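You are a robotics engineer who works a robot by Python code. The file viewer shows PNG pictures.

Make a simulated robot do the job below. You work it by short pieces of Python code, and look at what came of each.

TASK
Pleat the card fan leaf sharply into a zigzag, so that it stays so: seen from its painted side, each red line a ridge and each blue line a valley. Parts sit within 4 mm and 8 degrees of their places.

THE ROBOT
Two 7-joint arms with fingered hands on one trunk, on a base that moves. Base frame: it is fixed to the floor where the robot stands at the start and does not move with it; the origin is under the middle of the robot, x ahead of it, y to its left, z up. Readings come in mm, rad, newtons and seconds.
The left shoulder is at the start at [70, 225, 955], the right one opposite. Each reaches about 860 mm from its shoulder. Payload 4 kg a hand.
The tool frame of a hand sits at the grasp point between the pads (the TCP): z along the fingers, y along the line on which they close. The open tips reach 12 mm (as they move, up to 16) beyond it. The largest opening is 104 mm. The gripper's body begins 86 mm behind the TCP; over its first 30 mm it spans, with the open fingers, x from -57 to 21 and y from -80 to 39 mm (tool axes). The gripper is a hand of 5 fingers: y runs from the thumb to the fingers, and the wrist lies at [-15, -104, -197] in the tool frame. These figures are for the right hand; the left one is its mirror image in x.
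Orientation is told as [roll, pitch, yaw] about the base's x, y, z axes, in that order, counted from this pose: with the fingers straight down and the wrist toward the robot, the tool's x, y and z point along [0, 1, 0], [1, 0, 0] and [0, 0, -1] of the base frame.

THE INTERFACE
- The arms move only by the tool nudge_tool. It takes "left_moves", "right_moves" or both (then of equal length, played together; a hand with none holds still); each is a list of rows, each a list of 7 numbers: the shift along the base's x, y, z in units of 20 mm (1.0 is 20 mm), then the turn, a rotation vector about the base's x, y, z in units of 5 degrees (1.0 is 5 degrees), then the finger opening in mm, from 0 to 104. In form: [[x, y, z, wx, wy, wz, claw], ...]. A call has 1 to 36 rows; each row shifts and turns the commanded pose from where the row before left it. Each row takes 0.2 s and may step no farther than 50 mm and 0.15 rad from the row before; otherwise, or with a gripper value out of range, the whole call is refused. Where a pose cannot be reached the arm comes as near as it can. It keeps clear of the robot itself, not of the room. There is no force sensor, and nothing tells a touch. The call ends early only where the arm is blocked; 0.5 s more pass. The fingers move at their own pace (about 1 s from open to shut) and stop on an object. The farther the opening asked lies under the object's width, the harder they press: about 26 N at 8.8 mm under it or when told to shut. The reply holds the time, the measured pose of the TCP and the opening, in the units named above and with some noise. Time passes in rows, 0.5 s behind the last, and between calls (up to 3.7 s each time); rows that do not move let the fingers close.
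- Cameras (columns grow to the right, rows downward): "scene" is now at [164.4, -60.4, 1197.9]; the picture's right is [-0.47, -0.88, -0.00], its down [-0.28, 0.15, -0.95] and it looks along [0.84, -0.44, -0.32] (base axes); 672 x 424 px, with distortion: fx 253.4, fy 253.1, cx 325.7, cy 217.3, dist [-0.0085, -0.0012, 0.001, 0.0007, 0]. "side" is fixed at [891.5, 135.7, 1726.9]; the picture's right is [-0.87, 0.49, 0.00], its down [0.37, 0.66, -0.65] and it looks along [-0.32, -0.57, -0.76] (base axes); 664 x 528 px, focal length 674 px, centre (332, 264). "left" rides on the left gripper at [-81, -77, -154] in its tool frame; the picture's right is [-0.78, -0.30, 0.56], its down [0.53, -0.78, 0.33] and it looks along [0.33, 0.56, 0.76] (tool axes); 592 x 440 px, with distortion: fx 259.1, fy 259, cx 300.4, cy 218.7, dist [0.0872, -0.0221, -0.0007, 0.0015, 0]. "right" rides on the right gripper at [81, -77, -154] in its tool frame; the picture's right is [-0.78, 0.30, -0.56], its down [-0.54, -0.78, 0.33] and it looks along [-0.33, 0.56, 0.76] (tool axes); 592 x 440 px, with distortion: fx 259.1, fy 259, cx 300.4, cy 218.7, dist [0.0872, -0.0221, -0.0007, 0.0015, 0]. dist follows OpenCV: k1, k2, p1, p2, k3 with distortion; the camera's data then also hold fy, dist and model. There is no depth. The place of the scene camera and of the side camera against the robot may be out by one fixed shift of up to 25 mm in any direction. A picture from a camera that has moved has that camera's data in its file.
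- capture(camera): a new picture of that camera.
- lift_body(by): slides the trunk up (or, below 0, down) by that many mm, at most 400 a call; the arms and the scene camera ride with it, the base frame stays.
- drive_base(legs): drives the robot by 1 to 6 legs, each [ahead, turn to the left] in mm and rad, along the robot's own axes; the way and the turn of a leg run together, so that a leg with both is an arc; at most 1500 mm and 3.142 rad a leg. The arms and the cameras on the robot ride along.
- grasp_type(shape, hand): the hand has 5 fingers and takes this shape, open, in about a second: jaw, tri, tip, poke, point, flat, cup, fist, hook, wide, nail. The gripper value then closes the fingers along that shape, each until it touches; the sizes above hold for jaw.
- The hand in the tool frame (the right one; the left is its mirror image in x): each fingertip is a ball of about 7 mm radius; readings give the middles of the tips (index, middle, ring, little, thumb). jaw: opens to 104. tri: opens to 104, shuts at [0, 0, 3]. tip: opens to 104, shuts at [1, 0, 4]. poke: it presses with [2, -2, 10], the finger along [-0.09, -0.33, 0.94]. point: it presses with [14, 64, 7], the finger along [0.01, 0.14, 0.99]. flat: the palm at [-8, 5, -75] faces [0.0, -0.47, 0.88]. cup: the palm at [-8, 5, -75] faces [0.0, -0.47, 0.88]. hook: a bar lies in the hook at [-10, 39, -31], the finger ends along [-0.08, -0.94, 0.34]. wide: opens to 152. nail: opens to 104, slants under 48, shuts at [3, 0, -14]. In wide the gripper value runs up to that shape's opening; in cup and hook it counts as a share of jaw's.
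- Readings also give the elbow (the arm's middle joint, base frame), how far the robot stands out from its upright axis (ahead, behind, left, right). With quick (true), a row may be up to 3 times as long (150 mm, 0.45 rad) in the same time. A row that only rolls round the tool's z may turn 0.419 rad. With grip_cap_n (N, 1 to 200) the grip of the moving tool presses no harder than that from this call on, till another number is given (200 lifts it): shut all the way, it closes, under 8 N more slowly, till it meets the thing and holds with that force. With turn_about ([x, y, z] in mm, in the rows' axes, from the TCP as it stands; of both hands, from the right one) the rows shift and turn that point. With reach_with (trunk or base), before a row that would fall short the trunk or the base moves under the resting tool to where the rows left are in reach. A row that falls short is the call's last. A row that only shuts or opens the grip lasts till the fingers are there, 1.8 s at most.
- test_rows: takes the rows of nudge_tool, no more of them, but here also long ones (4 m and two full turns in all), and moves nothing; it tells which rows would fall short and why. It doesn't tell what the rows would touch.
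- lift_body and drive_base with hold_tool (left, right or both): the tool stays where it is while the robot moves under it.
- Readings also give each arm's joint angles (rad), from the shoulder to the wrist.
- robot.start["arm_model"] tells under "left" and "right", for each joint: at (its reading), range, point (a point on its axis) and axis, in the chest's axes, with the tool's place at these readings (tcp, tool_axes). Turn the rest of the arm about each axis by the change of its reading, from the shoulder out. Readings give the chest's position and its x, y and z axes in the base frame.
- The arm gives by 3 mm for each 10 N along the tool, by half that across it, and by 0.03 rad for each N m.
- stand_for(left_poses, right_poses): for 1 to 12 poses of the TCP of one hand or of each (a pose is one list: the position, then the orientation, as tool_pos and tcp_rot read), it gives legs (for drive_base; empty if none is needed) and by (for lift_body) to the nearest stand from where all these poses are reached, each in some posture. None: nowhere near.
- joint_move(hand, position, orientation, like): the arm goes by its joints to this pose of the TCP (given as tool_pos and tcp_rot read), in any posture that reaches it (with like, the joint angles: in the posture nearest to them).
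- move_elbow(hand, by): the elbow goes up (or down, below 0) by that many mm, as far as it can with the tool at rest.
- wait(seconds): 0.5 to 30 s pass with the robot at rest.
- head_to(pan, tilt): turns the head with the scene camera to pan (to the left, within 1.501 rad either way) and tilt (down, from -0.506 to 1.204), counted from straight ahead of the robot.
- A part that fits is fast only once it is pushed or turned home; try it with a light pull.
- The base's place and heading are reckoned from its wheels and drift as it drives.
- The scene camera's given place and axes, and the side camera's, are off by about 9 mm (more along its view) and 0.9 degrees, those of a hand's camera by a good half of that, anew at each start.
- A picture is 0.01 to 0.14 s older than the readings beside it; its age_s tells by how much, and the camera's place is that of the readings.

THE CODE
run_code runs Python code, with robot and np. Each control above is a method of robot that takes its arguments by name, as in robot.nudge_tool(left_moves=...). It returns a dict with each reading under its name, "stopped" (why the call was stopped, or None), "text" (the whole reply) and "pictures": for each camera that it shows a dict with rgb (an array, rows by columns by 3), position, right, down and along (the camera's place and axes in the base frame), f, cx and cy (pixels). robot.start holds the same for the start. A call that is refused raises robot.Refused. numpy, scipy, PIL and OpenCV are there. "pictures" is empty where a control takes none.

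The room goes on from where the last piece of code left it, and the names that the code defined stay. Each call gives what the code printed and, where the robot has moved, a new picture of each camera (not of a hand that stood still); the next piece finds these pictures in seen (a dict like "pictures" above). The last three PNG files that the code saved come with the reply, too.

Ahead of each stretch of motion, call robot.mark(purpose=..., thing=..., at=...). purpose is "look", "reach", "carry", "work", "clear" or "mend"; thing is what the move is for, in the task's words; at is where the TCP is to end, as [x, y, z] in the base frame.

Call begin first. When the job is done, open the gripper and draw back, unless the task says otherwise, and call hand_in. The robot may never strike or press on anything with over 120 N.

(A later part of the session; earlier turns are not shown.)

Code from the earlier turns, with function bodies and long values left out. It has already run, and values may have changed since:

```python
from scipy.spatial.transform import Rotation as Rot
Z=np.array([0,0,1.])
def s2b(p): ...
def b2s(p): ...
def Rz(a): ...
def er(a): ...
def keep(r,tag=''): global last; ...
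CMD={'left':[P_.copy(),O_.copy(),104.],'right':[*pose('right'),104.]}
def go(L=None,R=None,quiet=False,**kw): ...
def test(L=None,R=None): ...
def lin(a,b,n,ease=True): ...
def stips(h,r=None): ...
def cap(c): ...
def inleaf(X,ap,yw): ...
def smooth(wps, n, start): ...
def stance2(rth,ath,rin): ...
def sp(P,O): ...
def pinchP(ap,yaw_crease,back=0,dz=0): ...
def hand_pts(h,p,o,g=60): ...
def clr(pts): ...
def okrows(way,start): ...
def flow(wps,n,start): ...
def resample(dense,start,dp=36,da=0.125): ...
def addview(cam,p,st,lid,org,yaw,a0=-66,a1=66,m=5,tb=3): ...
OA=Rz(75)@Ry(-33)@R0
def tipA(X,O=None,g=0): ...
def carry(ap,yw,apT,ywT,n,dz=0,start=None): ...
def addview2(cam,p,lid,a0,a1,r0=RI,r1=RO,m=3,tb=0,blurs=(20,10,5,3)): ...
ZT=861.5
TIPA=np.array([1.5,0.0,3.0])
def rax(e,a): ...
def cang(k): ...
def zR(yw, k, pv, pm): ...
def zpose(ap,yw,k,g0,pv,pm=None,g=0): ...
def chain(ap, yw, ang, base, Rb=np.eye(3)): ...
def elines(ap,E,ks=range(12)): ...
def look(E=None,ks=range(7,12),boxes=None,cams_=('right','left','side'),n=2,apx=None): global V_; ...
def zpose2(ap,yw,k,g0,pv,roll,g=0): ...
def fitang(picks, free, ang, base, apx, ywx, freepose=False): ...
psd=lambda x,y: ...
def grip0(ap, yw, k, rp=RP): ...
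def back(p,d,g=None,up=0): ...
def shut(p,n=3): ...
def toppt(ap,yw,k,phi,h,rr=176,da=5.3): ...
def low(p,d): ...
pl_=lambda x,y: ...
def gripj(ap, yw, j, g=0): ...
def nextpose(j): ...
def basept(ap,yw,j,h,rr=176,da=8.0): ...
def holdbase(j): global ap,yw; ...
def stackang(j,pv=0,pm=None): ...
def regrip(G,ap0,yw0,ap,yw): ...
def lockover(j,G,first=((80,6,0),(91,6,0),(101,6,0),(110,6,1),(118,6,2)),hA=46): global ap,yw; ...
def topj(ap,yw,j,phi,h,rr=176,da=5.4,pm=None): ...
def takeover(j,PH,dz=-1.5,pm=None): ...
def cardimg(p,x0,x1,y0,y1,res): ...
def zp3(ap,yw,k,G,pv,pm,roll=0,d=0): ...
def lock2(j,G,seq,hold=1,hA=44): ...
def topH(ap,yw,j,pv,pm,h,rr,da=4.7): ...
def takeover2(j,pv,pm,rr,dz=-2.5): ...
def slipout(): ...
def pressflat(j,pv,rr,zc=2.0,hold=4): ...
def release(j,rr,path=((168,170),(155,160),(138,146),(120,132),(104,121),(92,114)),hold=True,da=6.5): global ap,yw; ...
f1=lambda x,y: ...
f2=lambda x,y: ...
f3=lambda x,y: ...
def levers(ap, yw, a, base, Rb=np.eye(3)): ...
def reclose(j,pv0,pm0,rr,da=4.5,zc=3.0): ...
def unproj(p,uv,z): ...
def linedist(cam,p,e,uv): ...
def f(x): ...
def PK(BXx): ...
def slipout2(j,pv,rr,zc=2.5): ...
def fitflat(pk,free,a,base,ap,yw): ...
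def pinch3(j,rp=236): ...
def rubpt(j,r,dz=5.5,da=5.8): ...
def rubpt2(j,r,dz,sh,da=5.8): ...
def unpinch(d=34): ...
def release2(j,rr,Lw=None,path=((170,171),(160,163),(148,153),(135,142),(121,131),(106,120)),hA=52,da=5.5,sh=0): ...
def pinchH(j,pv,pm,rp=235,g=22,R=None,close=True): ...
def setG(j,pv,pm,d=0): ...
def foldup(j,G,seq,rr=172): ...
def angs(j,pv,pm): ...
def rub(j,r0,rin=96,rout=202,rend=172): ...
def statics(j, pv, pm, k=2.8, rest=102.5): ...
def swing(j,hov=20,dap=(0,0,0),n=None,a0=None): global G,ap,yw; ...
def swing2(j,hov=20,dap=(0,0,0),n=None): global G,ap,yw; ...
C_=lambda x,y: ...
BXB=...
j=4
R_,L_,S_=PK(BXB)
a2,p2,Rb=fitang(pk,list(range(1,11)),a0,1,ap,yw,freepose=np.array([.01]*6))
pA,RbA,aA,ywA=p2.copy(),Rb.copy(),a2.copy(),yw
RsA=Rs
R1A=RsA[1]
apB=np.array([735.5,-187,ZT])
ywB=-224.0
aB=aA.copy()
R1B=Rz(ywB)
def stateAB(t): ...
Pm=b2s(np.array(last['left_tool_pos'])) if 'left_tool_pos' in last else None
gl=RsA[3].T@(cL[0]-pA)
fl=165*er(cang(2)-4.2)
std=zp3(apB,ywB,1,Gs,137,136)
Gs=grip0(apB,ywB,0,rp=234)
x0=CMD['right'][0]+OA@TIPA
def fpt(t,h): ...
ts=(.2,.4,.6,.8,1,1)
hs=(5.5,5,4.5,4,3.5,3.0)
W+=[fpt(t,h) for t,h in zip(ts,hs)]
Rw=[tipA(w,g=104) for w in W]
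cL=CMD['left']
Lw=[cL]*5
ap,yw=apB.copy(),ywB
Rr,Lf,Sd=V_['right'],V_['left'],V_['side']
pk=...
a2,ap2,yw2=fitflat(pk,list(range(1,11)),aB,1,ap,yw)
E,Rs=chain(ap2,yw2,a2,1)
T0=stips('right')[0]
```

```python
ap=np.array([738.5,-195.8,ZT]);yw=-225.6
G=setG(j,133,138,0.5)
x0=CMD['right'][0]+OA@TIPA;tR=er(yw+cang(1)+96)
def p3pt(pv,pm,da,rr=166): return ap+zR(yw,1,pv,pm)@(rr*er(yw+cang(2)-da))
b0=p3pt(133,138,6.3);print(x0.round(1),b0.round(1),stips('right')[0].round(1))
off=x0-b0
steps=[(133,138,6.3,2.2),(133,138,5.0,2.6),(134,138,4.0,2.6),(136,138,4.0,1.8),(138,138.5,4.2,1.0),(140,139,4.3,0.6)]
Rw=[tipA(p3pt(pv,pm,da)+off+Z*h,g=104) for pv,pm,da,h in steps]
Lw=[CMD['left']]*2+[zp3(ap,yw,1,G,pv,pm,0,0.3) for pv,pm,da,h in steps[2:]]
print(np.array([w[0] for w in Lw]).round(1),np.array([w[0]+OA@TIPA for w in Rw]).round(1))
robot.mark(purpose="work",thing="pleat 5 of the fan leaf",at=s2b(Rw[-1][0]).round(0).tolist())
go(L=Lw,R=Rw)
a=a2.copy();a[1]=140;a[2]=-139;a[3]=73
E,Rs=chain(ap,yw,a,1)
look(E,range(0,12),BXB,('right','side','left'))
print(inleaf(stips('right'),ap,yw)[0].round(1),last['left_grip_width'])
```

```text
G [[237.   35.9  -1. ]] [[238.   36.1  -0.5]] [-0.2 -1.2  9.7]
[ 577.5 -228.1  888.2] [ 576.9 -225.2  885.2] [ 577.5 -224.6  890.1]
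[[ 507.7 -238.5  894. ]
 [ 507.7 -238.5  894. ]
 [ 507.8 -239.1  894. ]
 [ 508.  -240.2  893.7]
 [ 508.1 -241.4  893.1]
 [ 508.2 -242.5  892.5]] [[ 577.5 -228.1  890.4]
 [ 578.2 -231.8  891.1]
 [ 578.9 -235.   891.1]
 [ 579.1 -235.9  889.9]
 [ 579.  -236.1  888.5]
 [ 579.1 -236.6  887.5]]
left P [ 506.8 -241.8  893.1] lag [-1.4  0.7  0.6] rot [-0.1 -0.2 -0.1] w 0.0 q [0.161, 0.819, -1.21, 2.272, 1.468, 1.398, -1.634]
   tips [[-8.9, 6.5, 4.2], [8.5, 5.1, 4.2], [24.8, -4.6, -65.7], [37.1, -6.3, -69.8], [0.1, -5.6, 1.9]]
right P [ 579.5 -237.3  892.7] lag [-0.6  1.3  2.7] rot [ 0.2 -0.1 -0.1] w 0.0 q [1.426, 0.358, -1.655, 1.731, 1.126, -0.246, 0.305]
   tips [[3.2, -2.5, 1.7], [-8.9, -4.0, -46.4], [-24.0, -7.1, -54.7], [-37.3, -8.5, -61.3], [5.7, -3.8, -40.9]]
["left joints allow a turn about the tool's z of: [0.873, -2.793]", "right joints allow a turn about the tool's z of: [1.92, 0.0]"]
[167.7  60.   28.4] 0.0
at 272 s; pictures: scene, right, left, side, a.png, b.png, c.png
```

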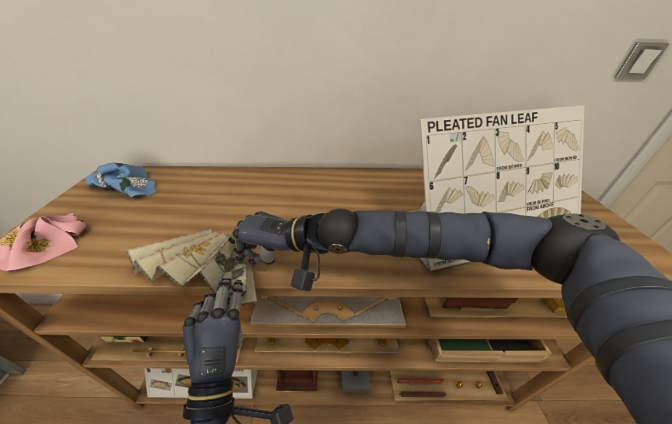

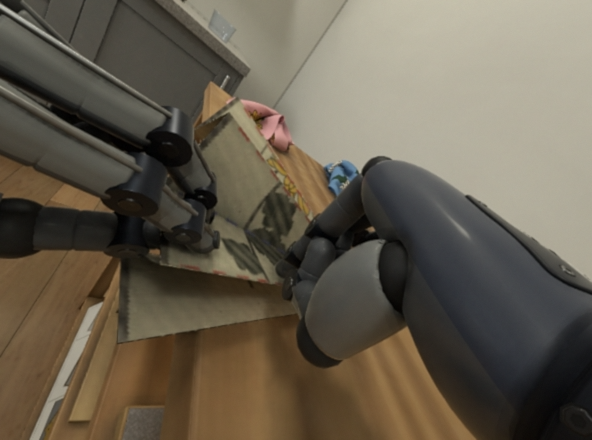

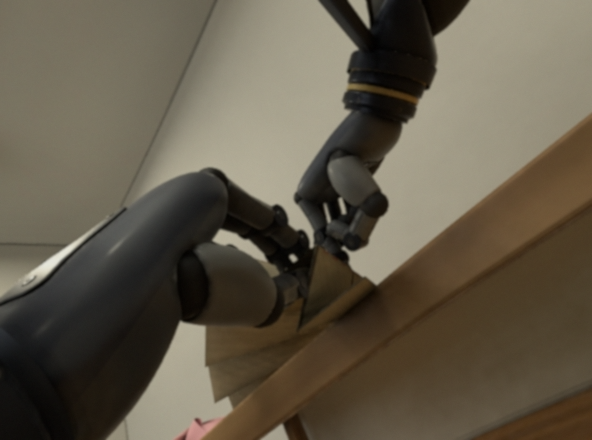

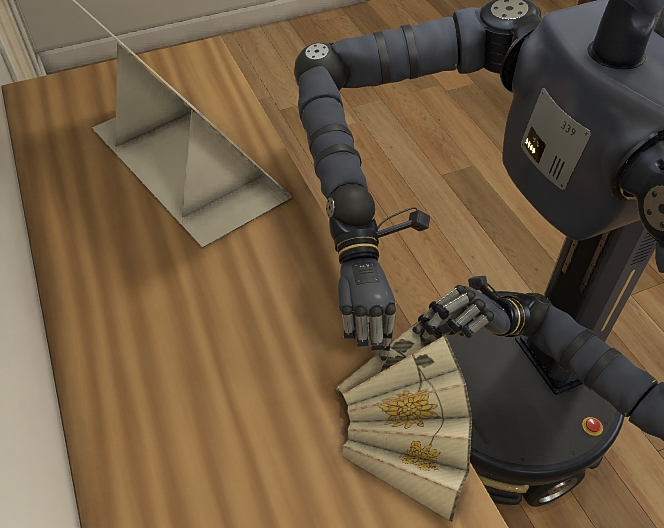

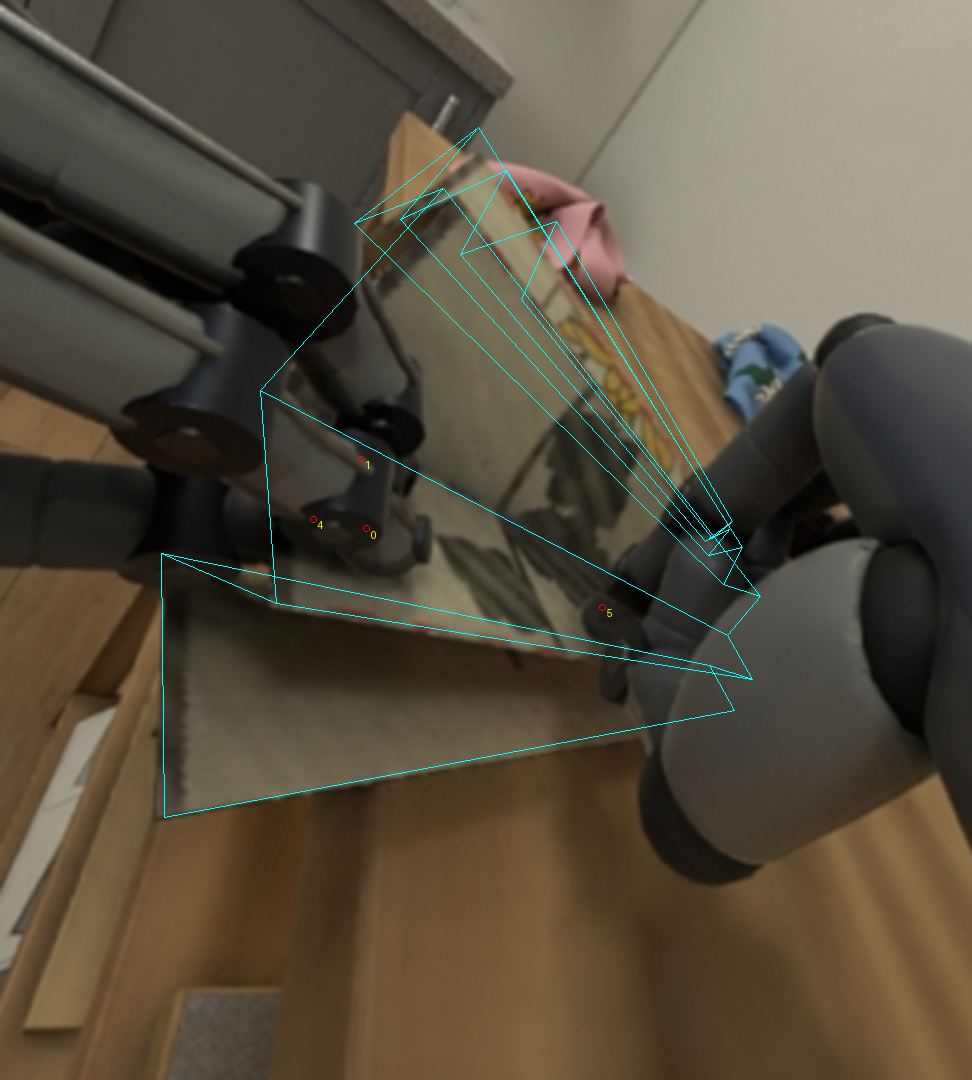

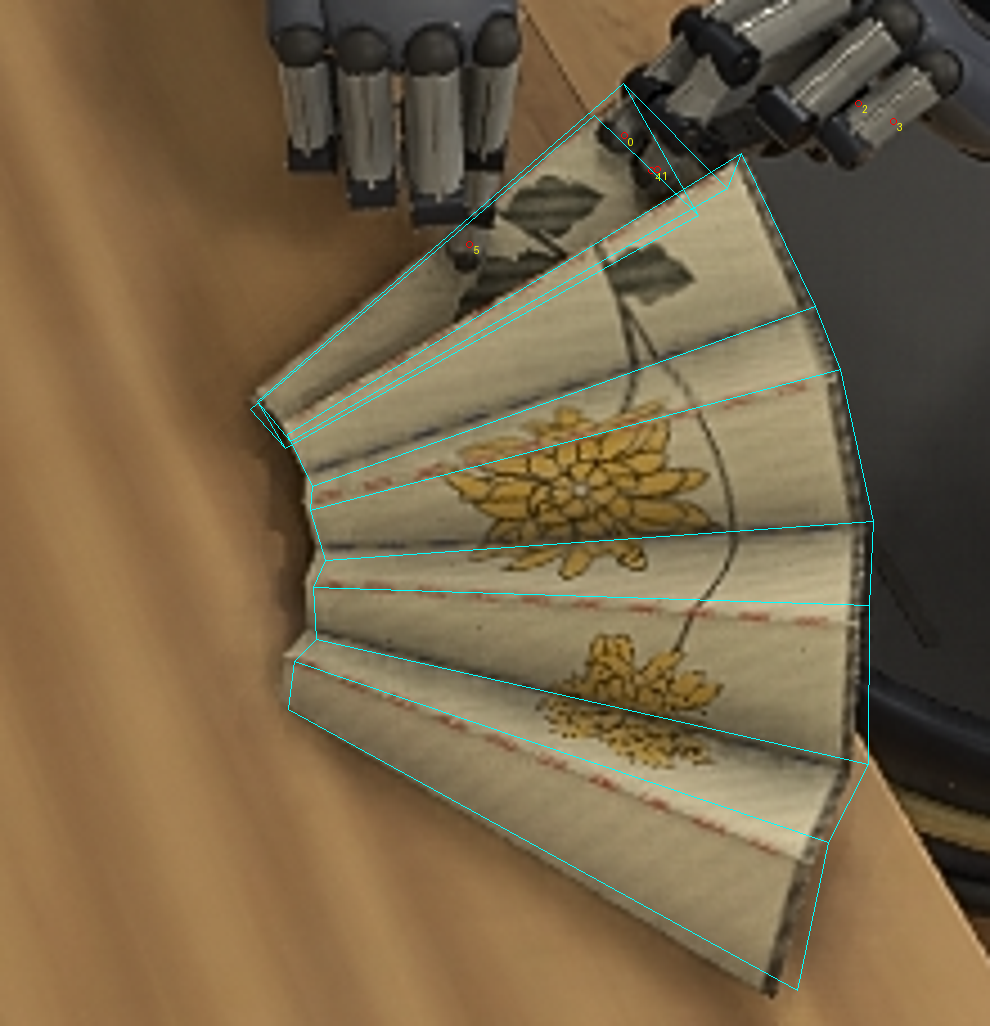

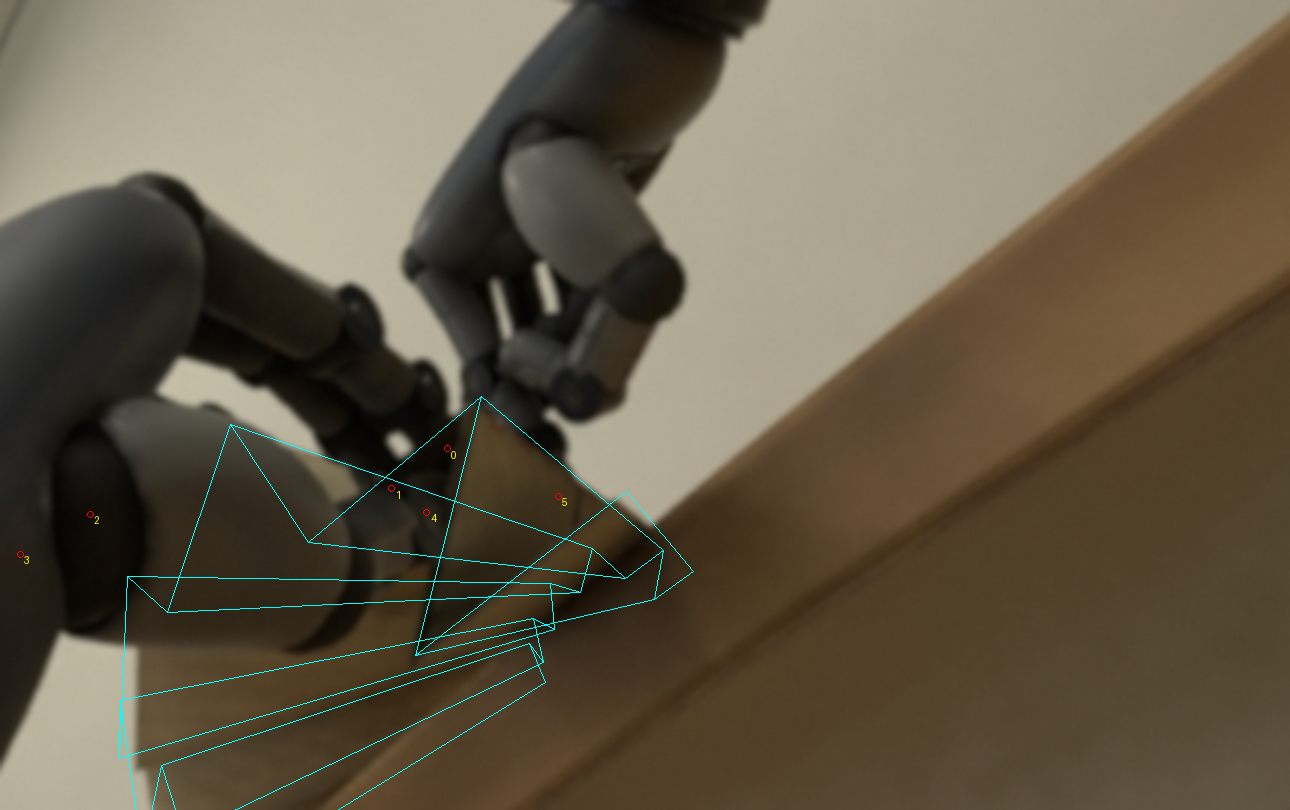

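```python
Gs=grip0(ap,yw,0,rp=235);pre=back((Gs[0]+Z*2.5,Gs[1],22),36,22)
test(L=lin(CMD['left'],pre,4)+lin(pre,(Gs[0]+Z*2.5,Gs[1],22),3))
print(Gs[0].round(1))
robot.mark(purpose="work",thing="pleat 5 of the fan leaf",at=s2b(tipA(topH(ap,yw,j,172.5,172.5,1,168))[0]).round(0).tolist())
slipout2(j,140,168)
a=a2.copy();a[1]=172;a[2]=-172;a[3]=80
E,Rs=chain(ap,yw,a,1)
look(E,range(0,12),BXB,('right','side','left'))
```

```text
every row is in reach
left fingertips at the last pose, as now bent (base frame): [[484.0, -314.0, 871.0], [482.0, -296.0, 869.0], [410.0, -291.0, 860.0], [404.0, -280.0, 858.0], [481.0, -306.0, 859.0]]
[ 508.1 -255.4  861. ]
left P [ 473.2 -263.3  864.8] lag [-0.   1.1  1.3] rot [ 0.3 -0.1  0.1] w 21.1 q [0.098, 0.62, -1.272, 2.054, 1.192, 1.611, -1.497]
   tips [[-9.1, 17.6, 4.0], [9.4, 17.8, 3.7], [25.5, -7.2, -54.5], [36.0, -8.0, -62.2], [0.6, -17.6, 3.4]]
right P [ 579.9 -246.8  872.7] lag [-0.7 -0.2  6.2] rot [ 0.6 -0.3 -0.1] w 0.0 q [1.389, 0.377, -1.674, 1.728, 1.11, -0.206, 0.279]
   tips [[1.2, 0.8, 3.4], [-8.9, -4.0, -46.4], [-24.0, -7.1, -54.7], [-37.3, -8.5, -61.3], [6.0, -3.3, -41.2]]
["left joints allow a turn about the tool's z of: [1.396, -2.443]", "right joints allow a turn about the tool's z of: [1.745, 0.0]"]
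[166.2  62.5   8.8]
at 276 s; pictures: scene, right, left, side, a.png, b.png, c.png
```

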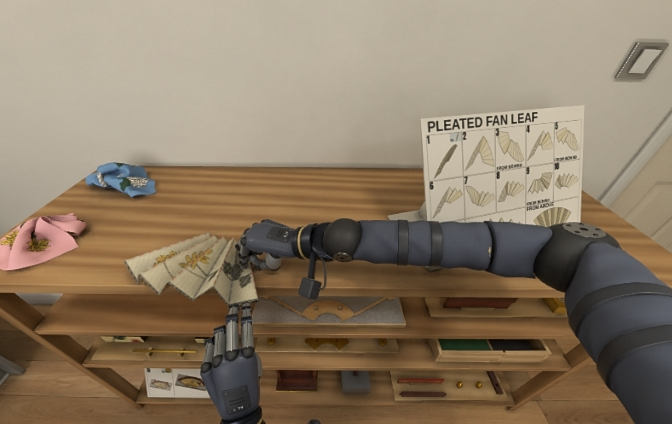

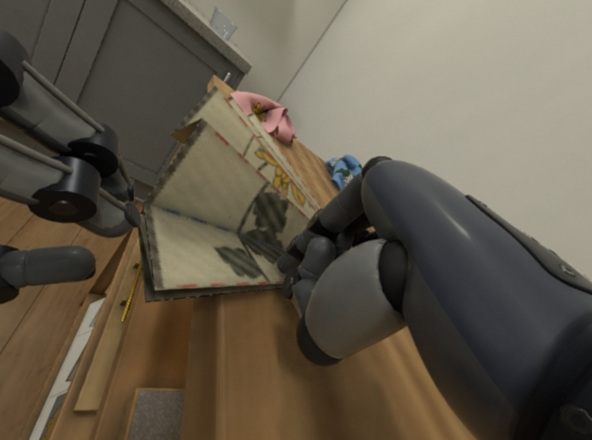

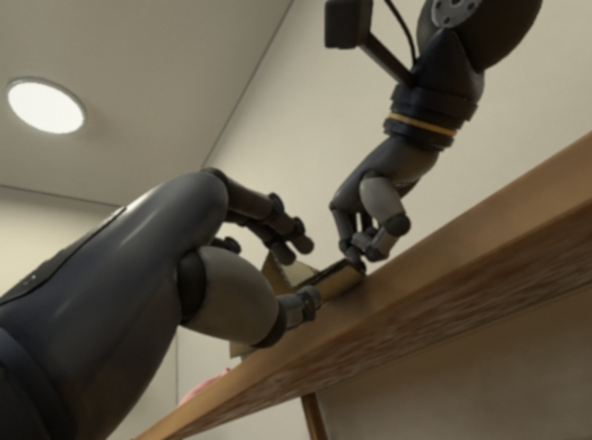

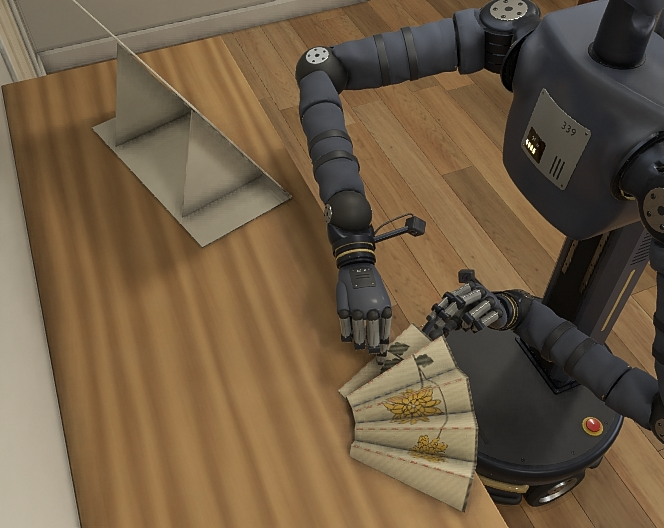

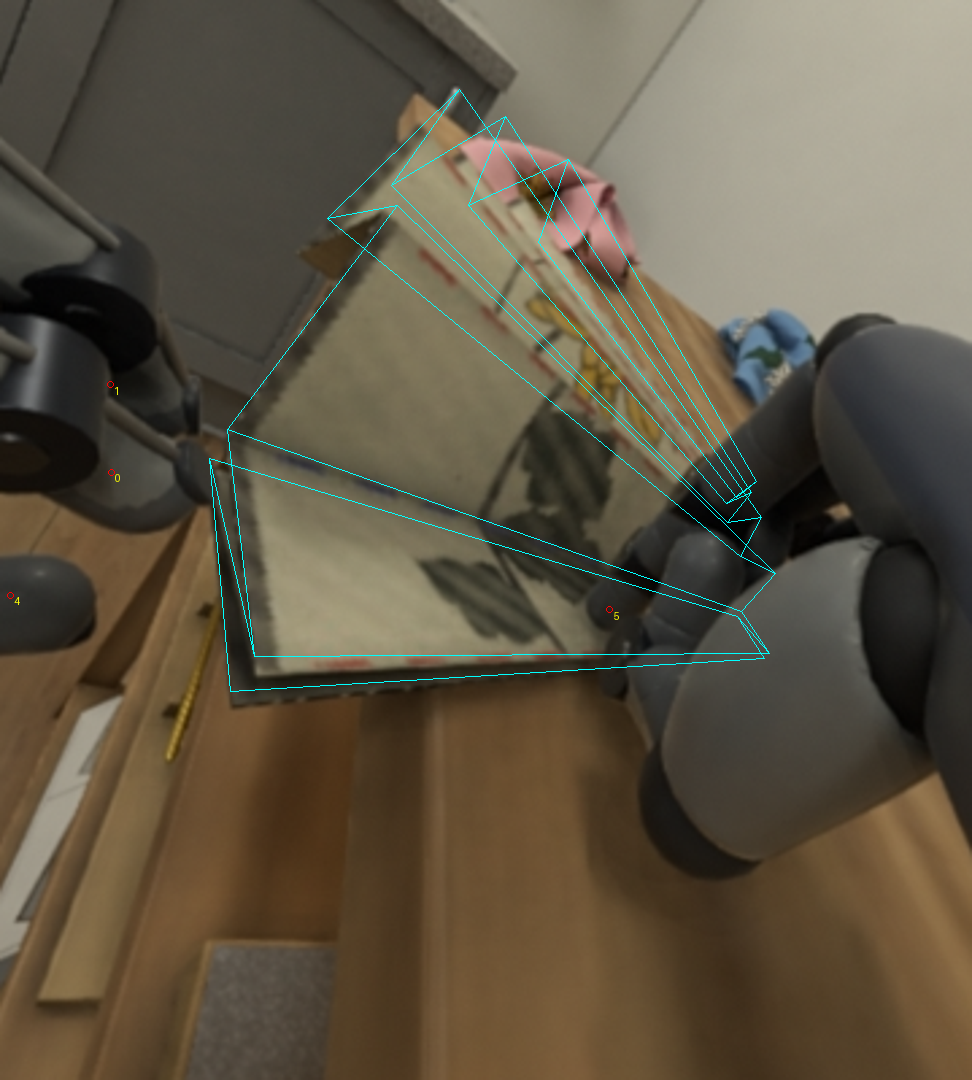

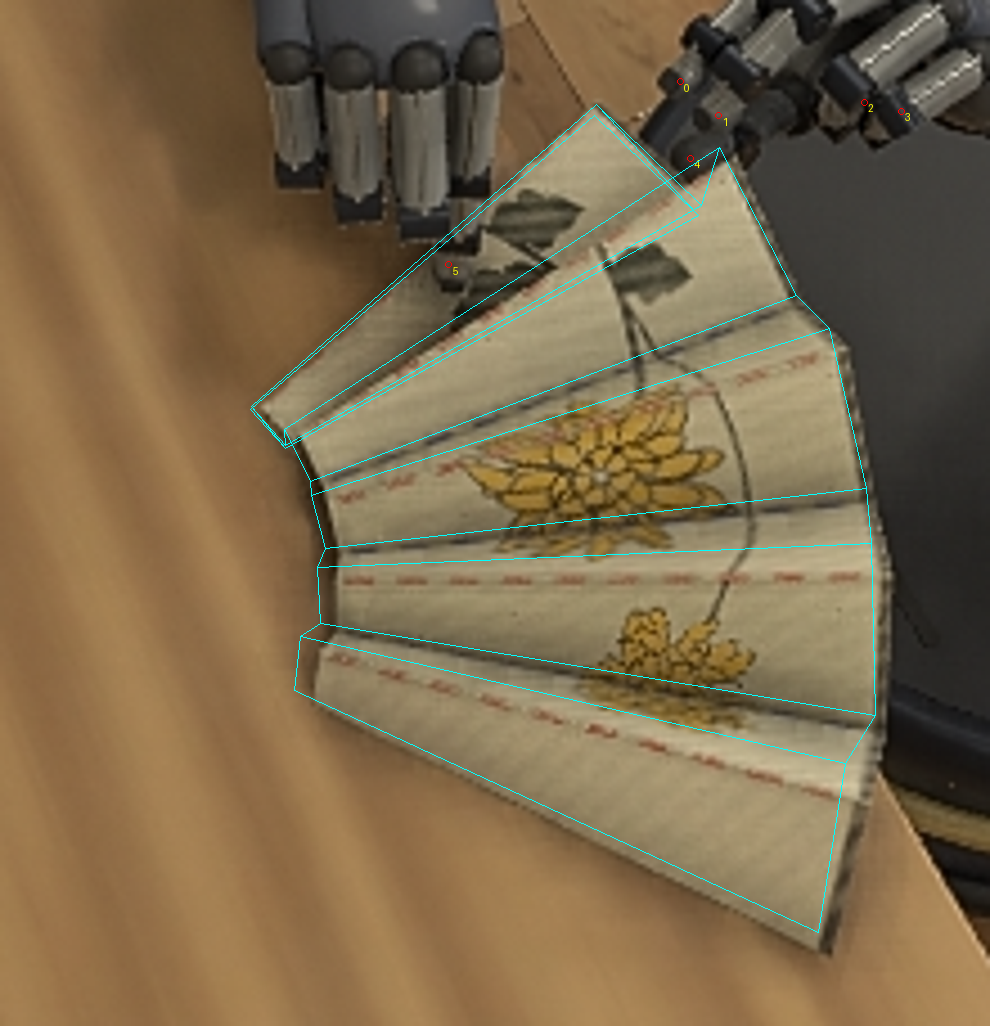

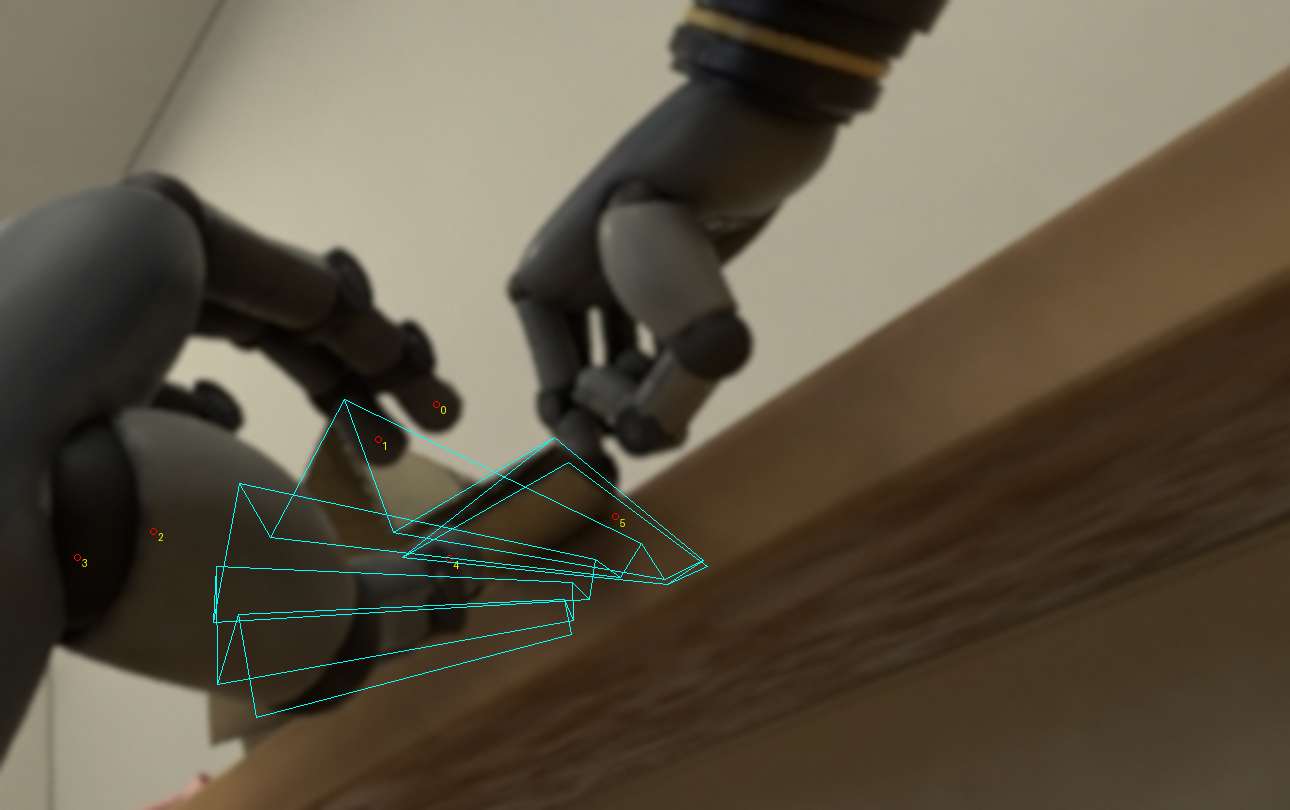

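```python
Rr,Lf,Sd=V_['right'],V_['left'],V_['side']
pk=[(Rr,k_,250,R_(*p_)) for k_,p_ in [(0,(232,708)),(2,(256,676)),(3,(232,430)),(4,(390,212)),(5,(300,253)),(6,(437,135))]]+[(Lf,2,250,L_(557,436)),(Lf,0,250,L_(572,463))]
pk+=[(Sd,k_,r_,S_(*p_)) for k_,r_,p_ in [(2,85,(255,411)),(2,250,(601,101)),(4,250,(728,165)),(5,250,(806,302)),(6,250,(848,346)),(7,250,(875,502)),(8,250,(893,577)),(9,250,(885,730)),(10,250,(870,803)),(11,250,(830,953)),(11,85,(313,697)),(10,85,(320,652)),(8,85,(337,580)),(6,85,(329,503)),(4,85,(302,438))]]
a2,ap2,yw2=fitflat(pk,list(range(1,11)),a,1,ap,yw)
print(a2.round(0),ap2.round(1),round(yw2,1))
E,Rs=chain(ap2,yw2,a2,1);print((ap2+250*E).round(0));print(inleaf(stips('right'),ap2,yw2)[0].round(1))
print(grip0(ap2,yw2,0,rp=234)[0])
```

```text
angles [ 1.722e+02 -1.699e+02  7.020e+01 -1.106e+02  8.580e+01 -9.660e+01
  9.280e+01 -9.730e+01  1.025e+02 -1.010e+02 -1.000e+00  3.700e+00
 -1.000e-01  2.000e-01 -2.000e-01  1.300e+00] res [ 0.3 -0.4  0.  -1.  -1.8  0.2 -0.4 -5.8 -1.7 -1.9 -7.1 -7.2  2.3  0.7
  1.8 -0.3 -0.2 -0.  -2.3  0.4  0.3 -1.7 -2.1  0.5 -1.7  0.3 -1.3  0.1
 -1.3 -0.1 -0.9 -0.2 -0.5 -0.3  0.1 -0.4 -0.9  1.8 -0.7  0.9 -1.6  0.9
 -1.5  0.9 -2.1  0.1]
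[   0.  172. -170.   70. -111.   86.  -97.   93.  -97.  103. -101.] [ 737.5 -192.1  861.5] -224.3
[[ 505. -285.  862.]
 [ 491. -234.  862.]
 [ 505. -284.  869.]
 [ 491. -234.  871.]
 [ 496. -217.  920.]
 [ 489. -177.  887.]
 [ 501. -141.  923.]
 [ 502. -109.  882.]
 [ 524.  -74.  914.]
 [ 533.  -49.  869.]
 [ 560.  -21.  903.]
 [ 577.   -1.  858.]]
[166.3  62.5   8.8]
[ 509.47752141 -256.73911231  861.        ]
at 276 s; pictures: none, as the robot has not moved
```

```python
ap=np.array([736.7,-192.8,ZT]);yw=-224.5
Gs=grip0(ap,yw,0,rp=234);pg=(Gs[0]+Z*2.5,Gs[1],20)
robot.mark(purpose="reach",thing="closed pleat 5 of the fan leaf",at=s2b(pg[0]).round(0).tolist())
m=lin(CMD['left'],back(pg,18,21),2,ease=False)
go(L=m+[back(pg,6,19),(pg[0],pg[1],15),(pg[0],pg[1],8)]+shut(pg,3),grip_cap_n=200)
print(inleaf(stips('left'),ap,yw).round(1),last['left_grip_width'])
E,Rs=chain(ap,yw,a2,1)
look(E,range(0,12),BXB,('right','left'))
```

```text
left P [ 509.3 -255.6  864.1] lag [0.8 0.9 0.6] rot [-0.  -0.2 -0.1] w 7.5 q [0.161, 0.614, -1.229, 2.005, 1.271, 1.588, -1.459]
   tips [[-8.5, 7.7, 2.2], [10.4, 8.4, 0.8], [24.7, -6.0, -65.1], [37.9, -6.1, -69.9], [-0.1, -8.7, 2.9]]
["left joints allow a turn about the tool's z of: [1.571, -2.967]"]
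[[233.9  62.   10.3]
 [235.4  57.4  11. ]
 [302.   55.3  -3.6]
 [308.2  52.9  -3.7]
 [233.   60.   -6.1]] 7.5
at 279 s; pictures: scene, left, side, a.png, b.png
```

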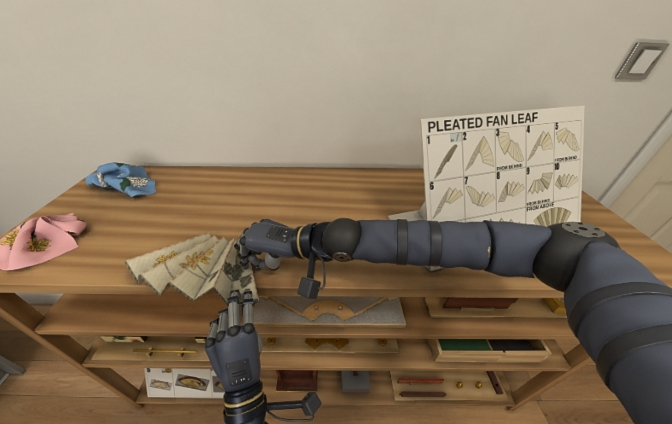

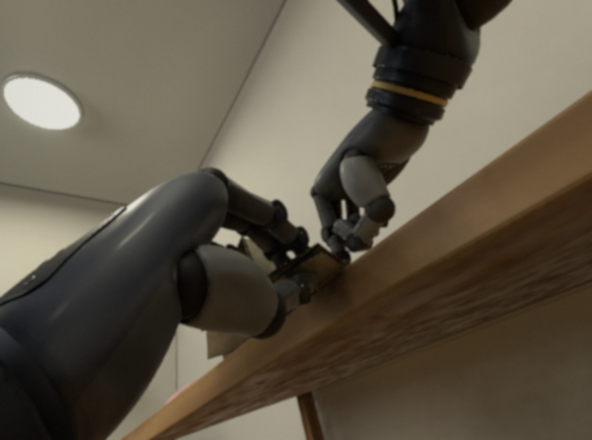

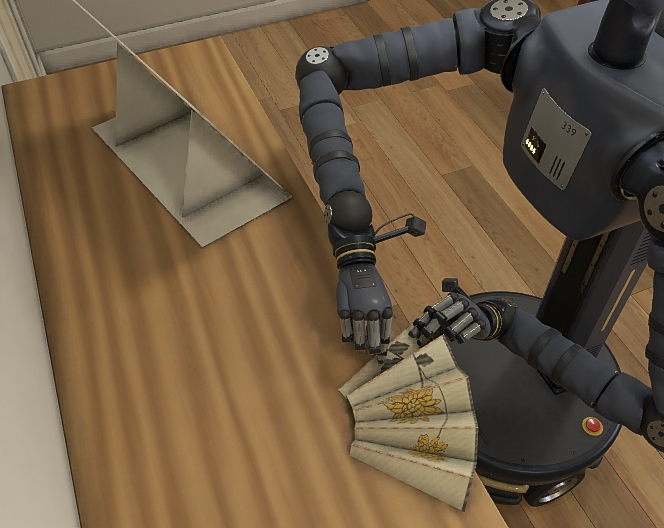

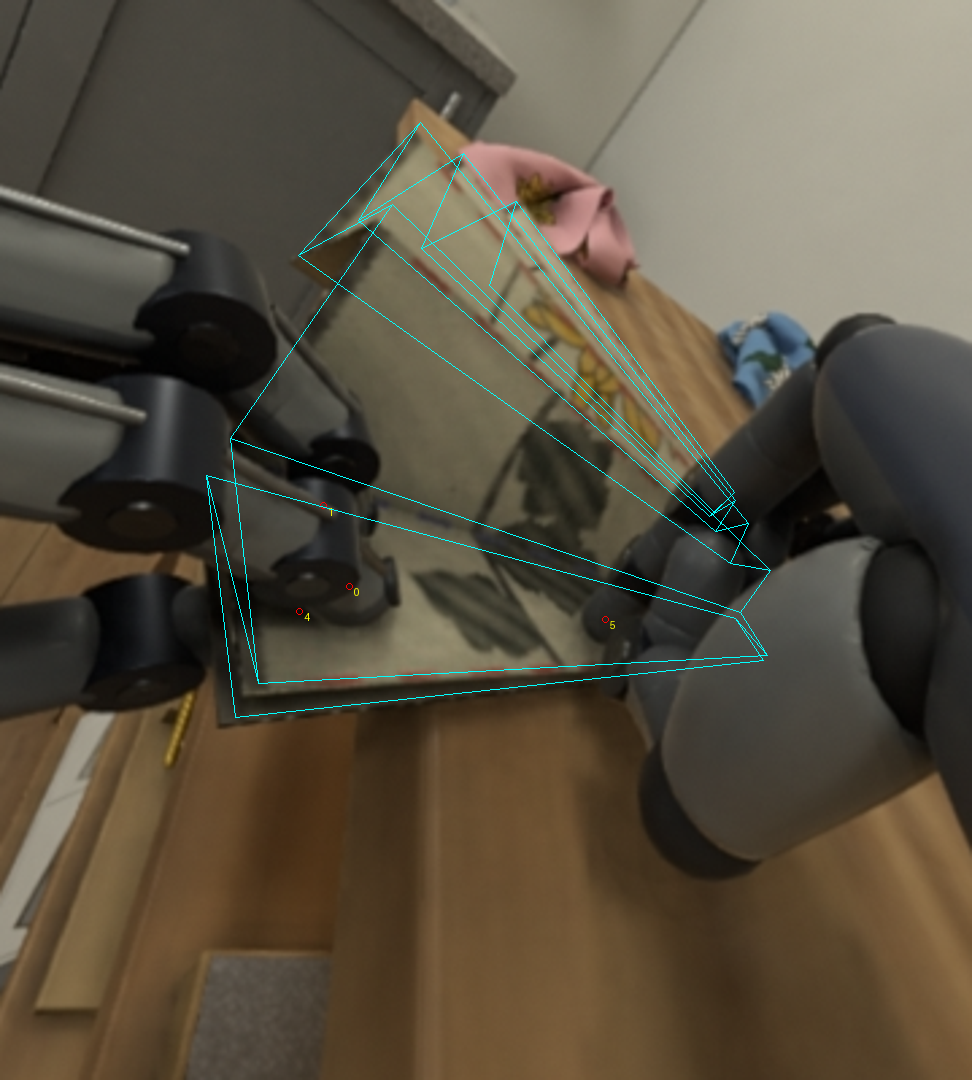

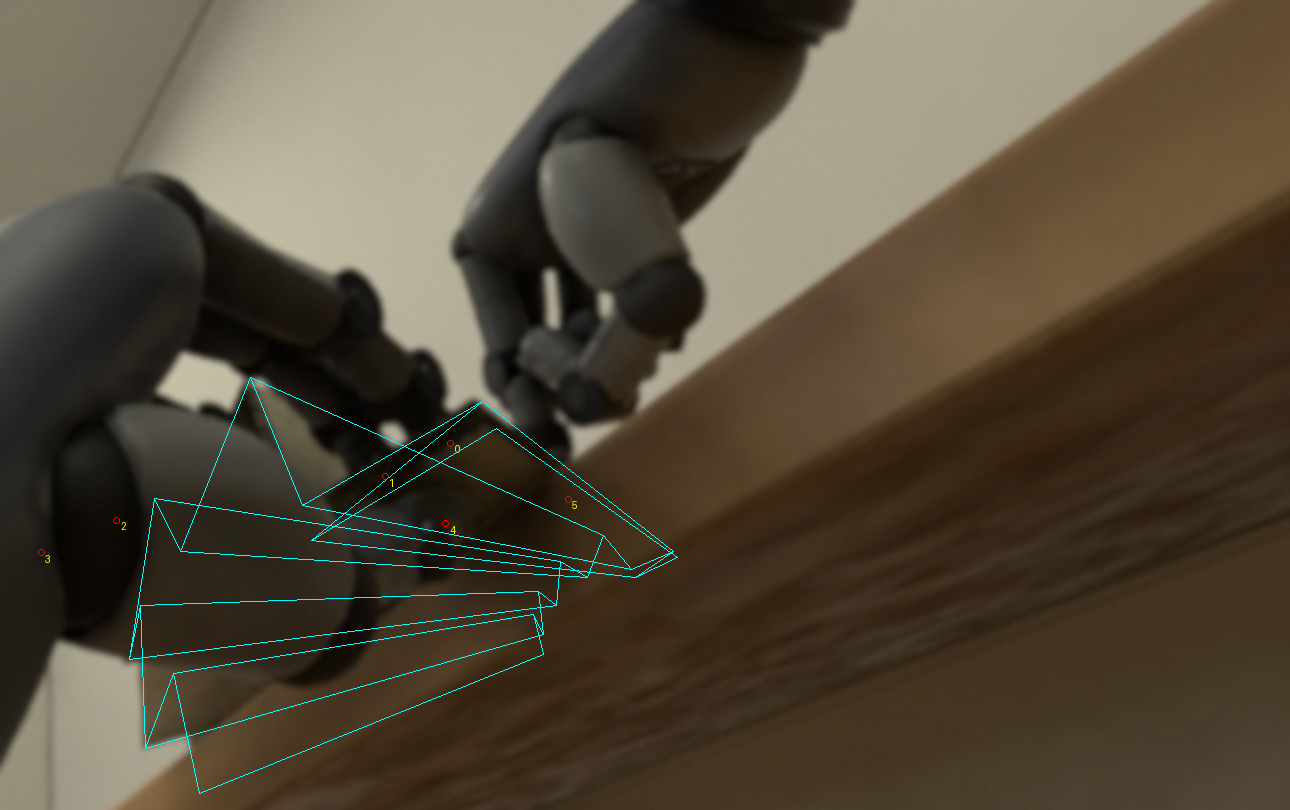

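```python
print(inleaf(CMD['right'][0]+OA@TIPA,ap,yw).round(1),inleaf(rubpt2(j,175,6.5,3,5.0)[0]+OA@TIPA,ap,yw).round(1),inleaf(rubpt2(j,96,6.5,6,5.0)[0]+OA@TIPA,ap,yw).round(1))
rub(j,166,rout=201)
look(E,range(0,12),BXB,('right','side'))
```

```text
[[165.4  62.7   2.5]] [[175.1  62.    3.2]] [[96.3 64.6  1.1]]
right P [ 571.2 -247.4  875.5] lag [-3.2  2.   8.8] rot [ 0.8 -0.2  0.1] w 0.0 q [1.414, 0.386, -1.702, 1.758, 0.995, -0.192, 0.417]
   tips [[3.9, -6.2, 1.2], [-8.9, -4.0, -46.4], [-24.0, -7.1, -54.7], [-37.3, -8.5, -61.3], [6.0, -3.3, -41.2]]
["right joints allow a turn about the tool's z of: [1.92, 0.0]"]
[180.   63.3   9.5] [[234.   61.8  10.6]
 [236.   57.5  10.4]
 [235.2  60.   -6.6]] 7.8
at 285 s; pictures: scene, right, left, side, a.png, b.png
```

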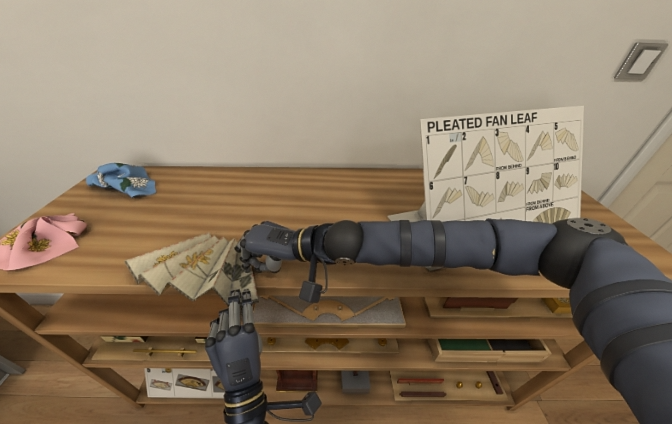

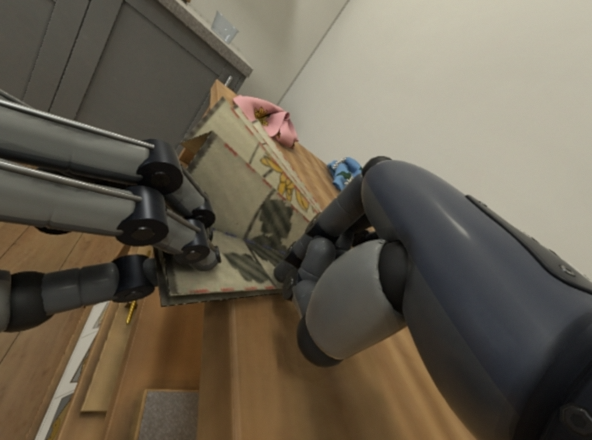

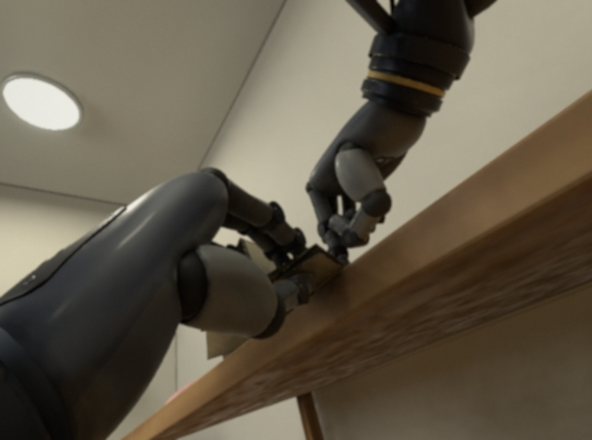

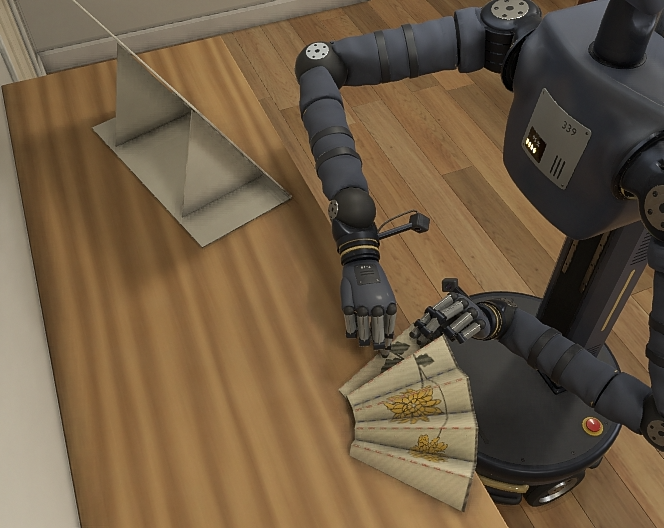

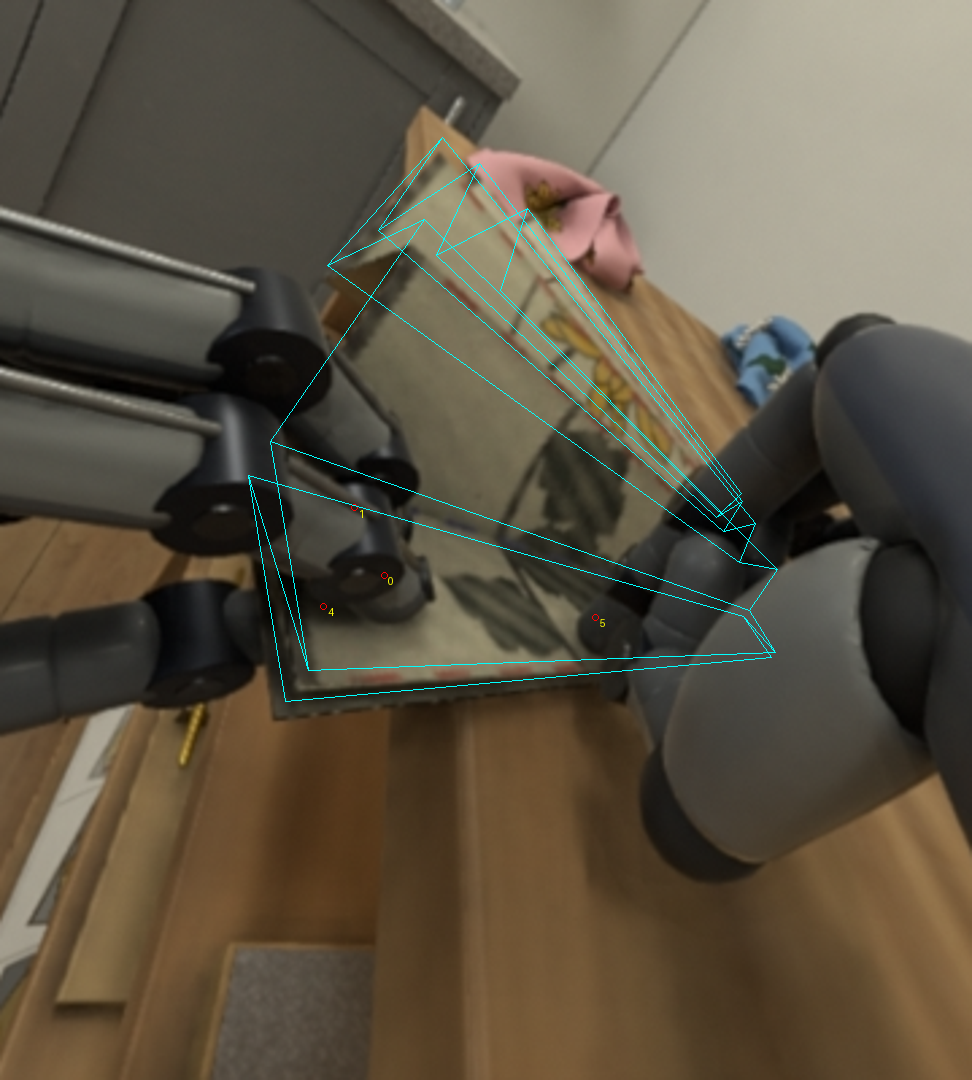

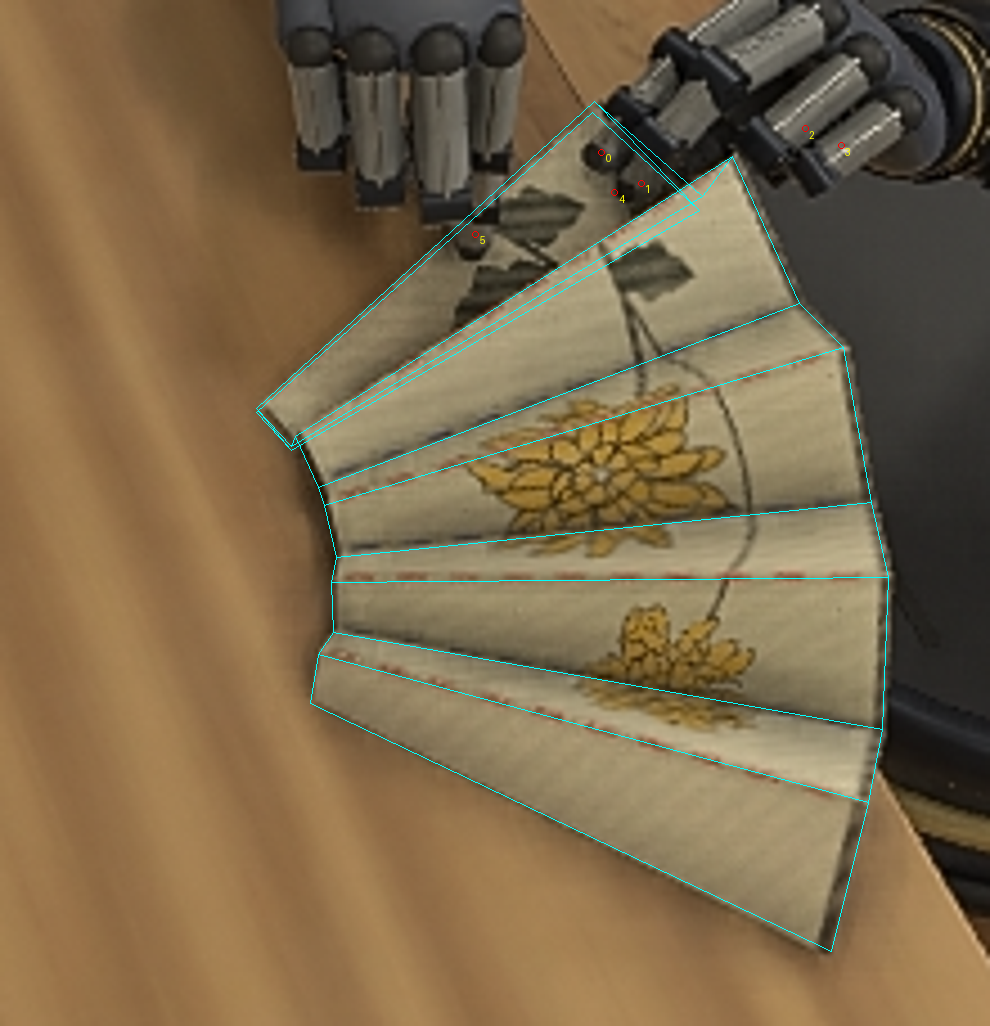

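```python
release2(j,178,unpinch(38),path=((170,171),(161,163),(151,154),(140,144),(129,134),(118,125),(106,118)),sh=12,hA=58)
a=np.array([0]+[100*(1 if k_%2 else -1) for k_ in range(1,11)],float)
look(None,range(0,12),BXB,('right','side','left'))
```

```text
left P [ 471.1 -268.   863.7] lag [-0.7 -1.2  0.2] rot [-0.  -0.  -0.2] w 22.5 q [0.105, 0.599, -1.285, 2.044, 1.189, 1.628, -1.515]
   tips [[-9.4, 18.1, 4.0], [8.2, 17.8, 4.1], [25.4, -6.8, -55.6], [35.2, -8.6, -62.4], [-0.4, -19.1, 2.3]]
right P [ 568.4 -238.4  921.5] lag [ 0.7 -0.4 -0.5] rot [0.2 0.  0. ] w 0.0 q [1.499, 0.368, -1.655, 1.798, 1.063, -0.283, 0.445]
   tips [[2.5, -0.4, 3.2], [-8.9, -4.0, -46.4], [-24.0, -7.1, -54.7], [-37.3, -8.5, -61.3], [6.0, -3.3, -41.2]]
["left joints allow a turn about the tool's z of: [1.396, -2.443]", "right joints allow a turn about the tool's z of: [2.793, 0.0]"]
at 289 s; pictures: scene, right, left, side, a.png, b.png, c.png
```

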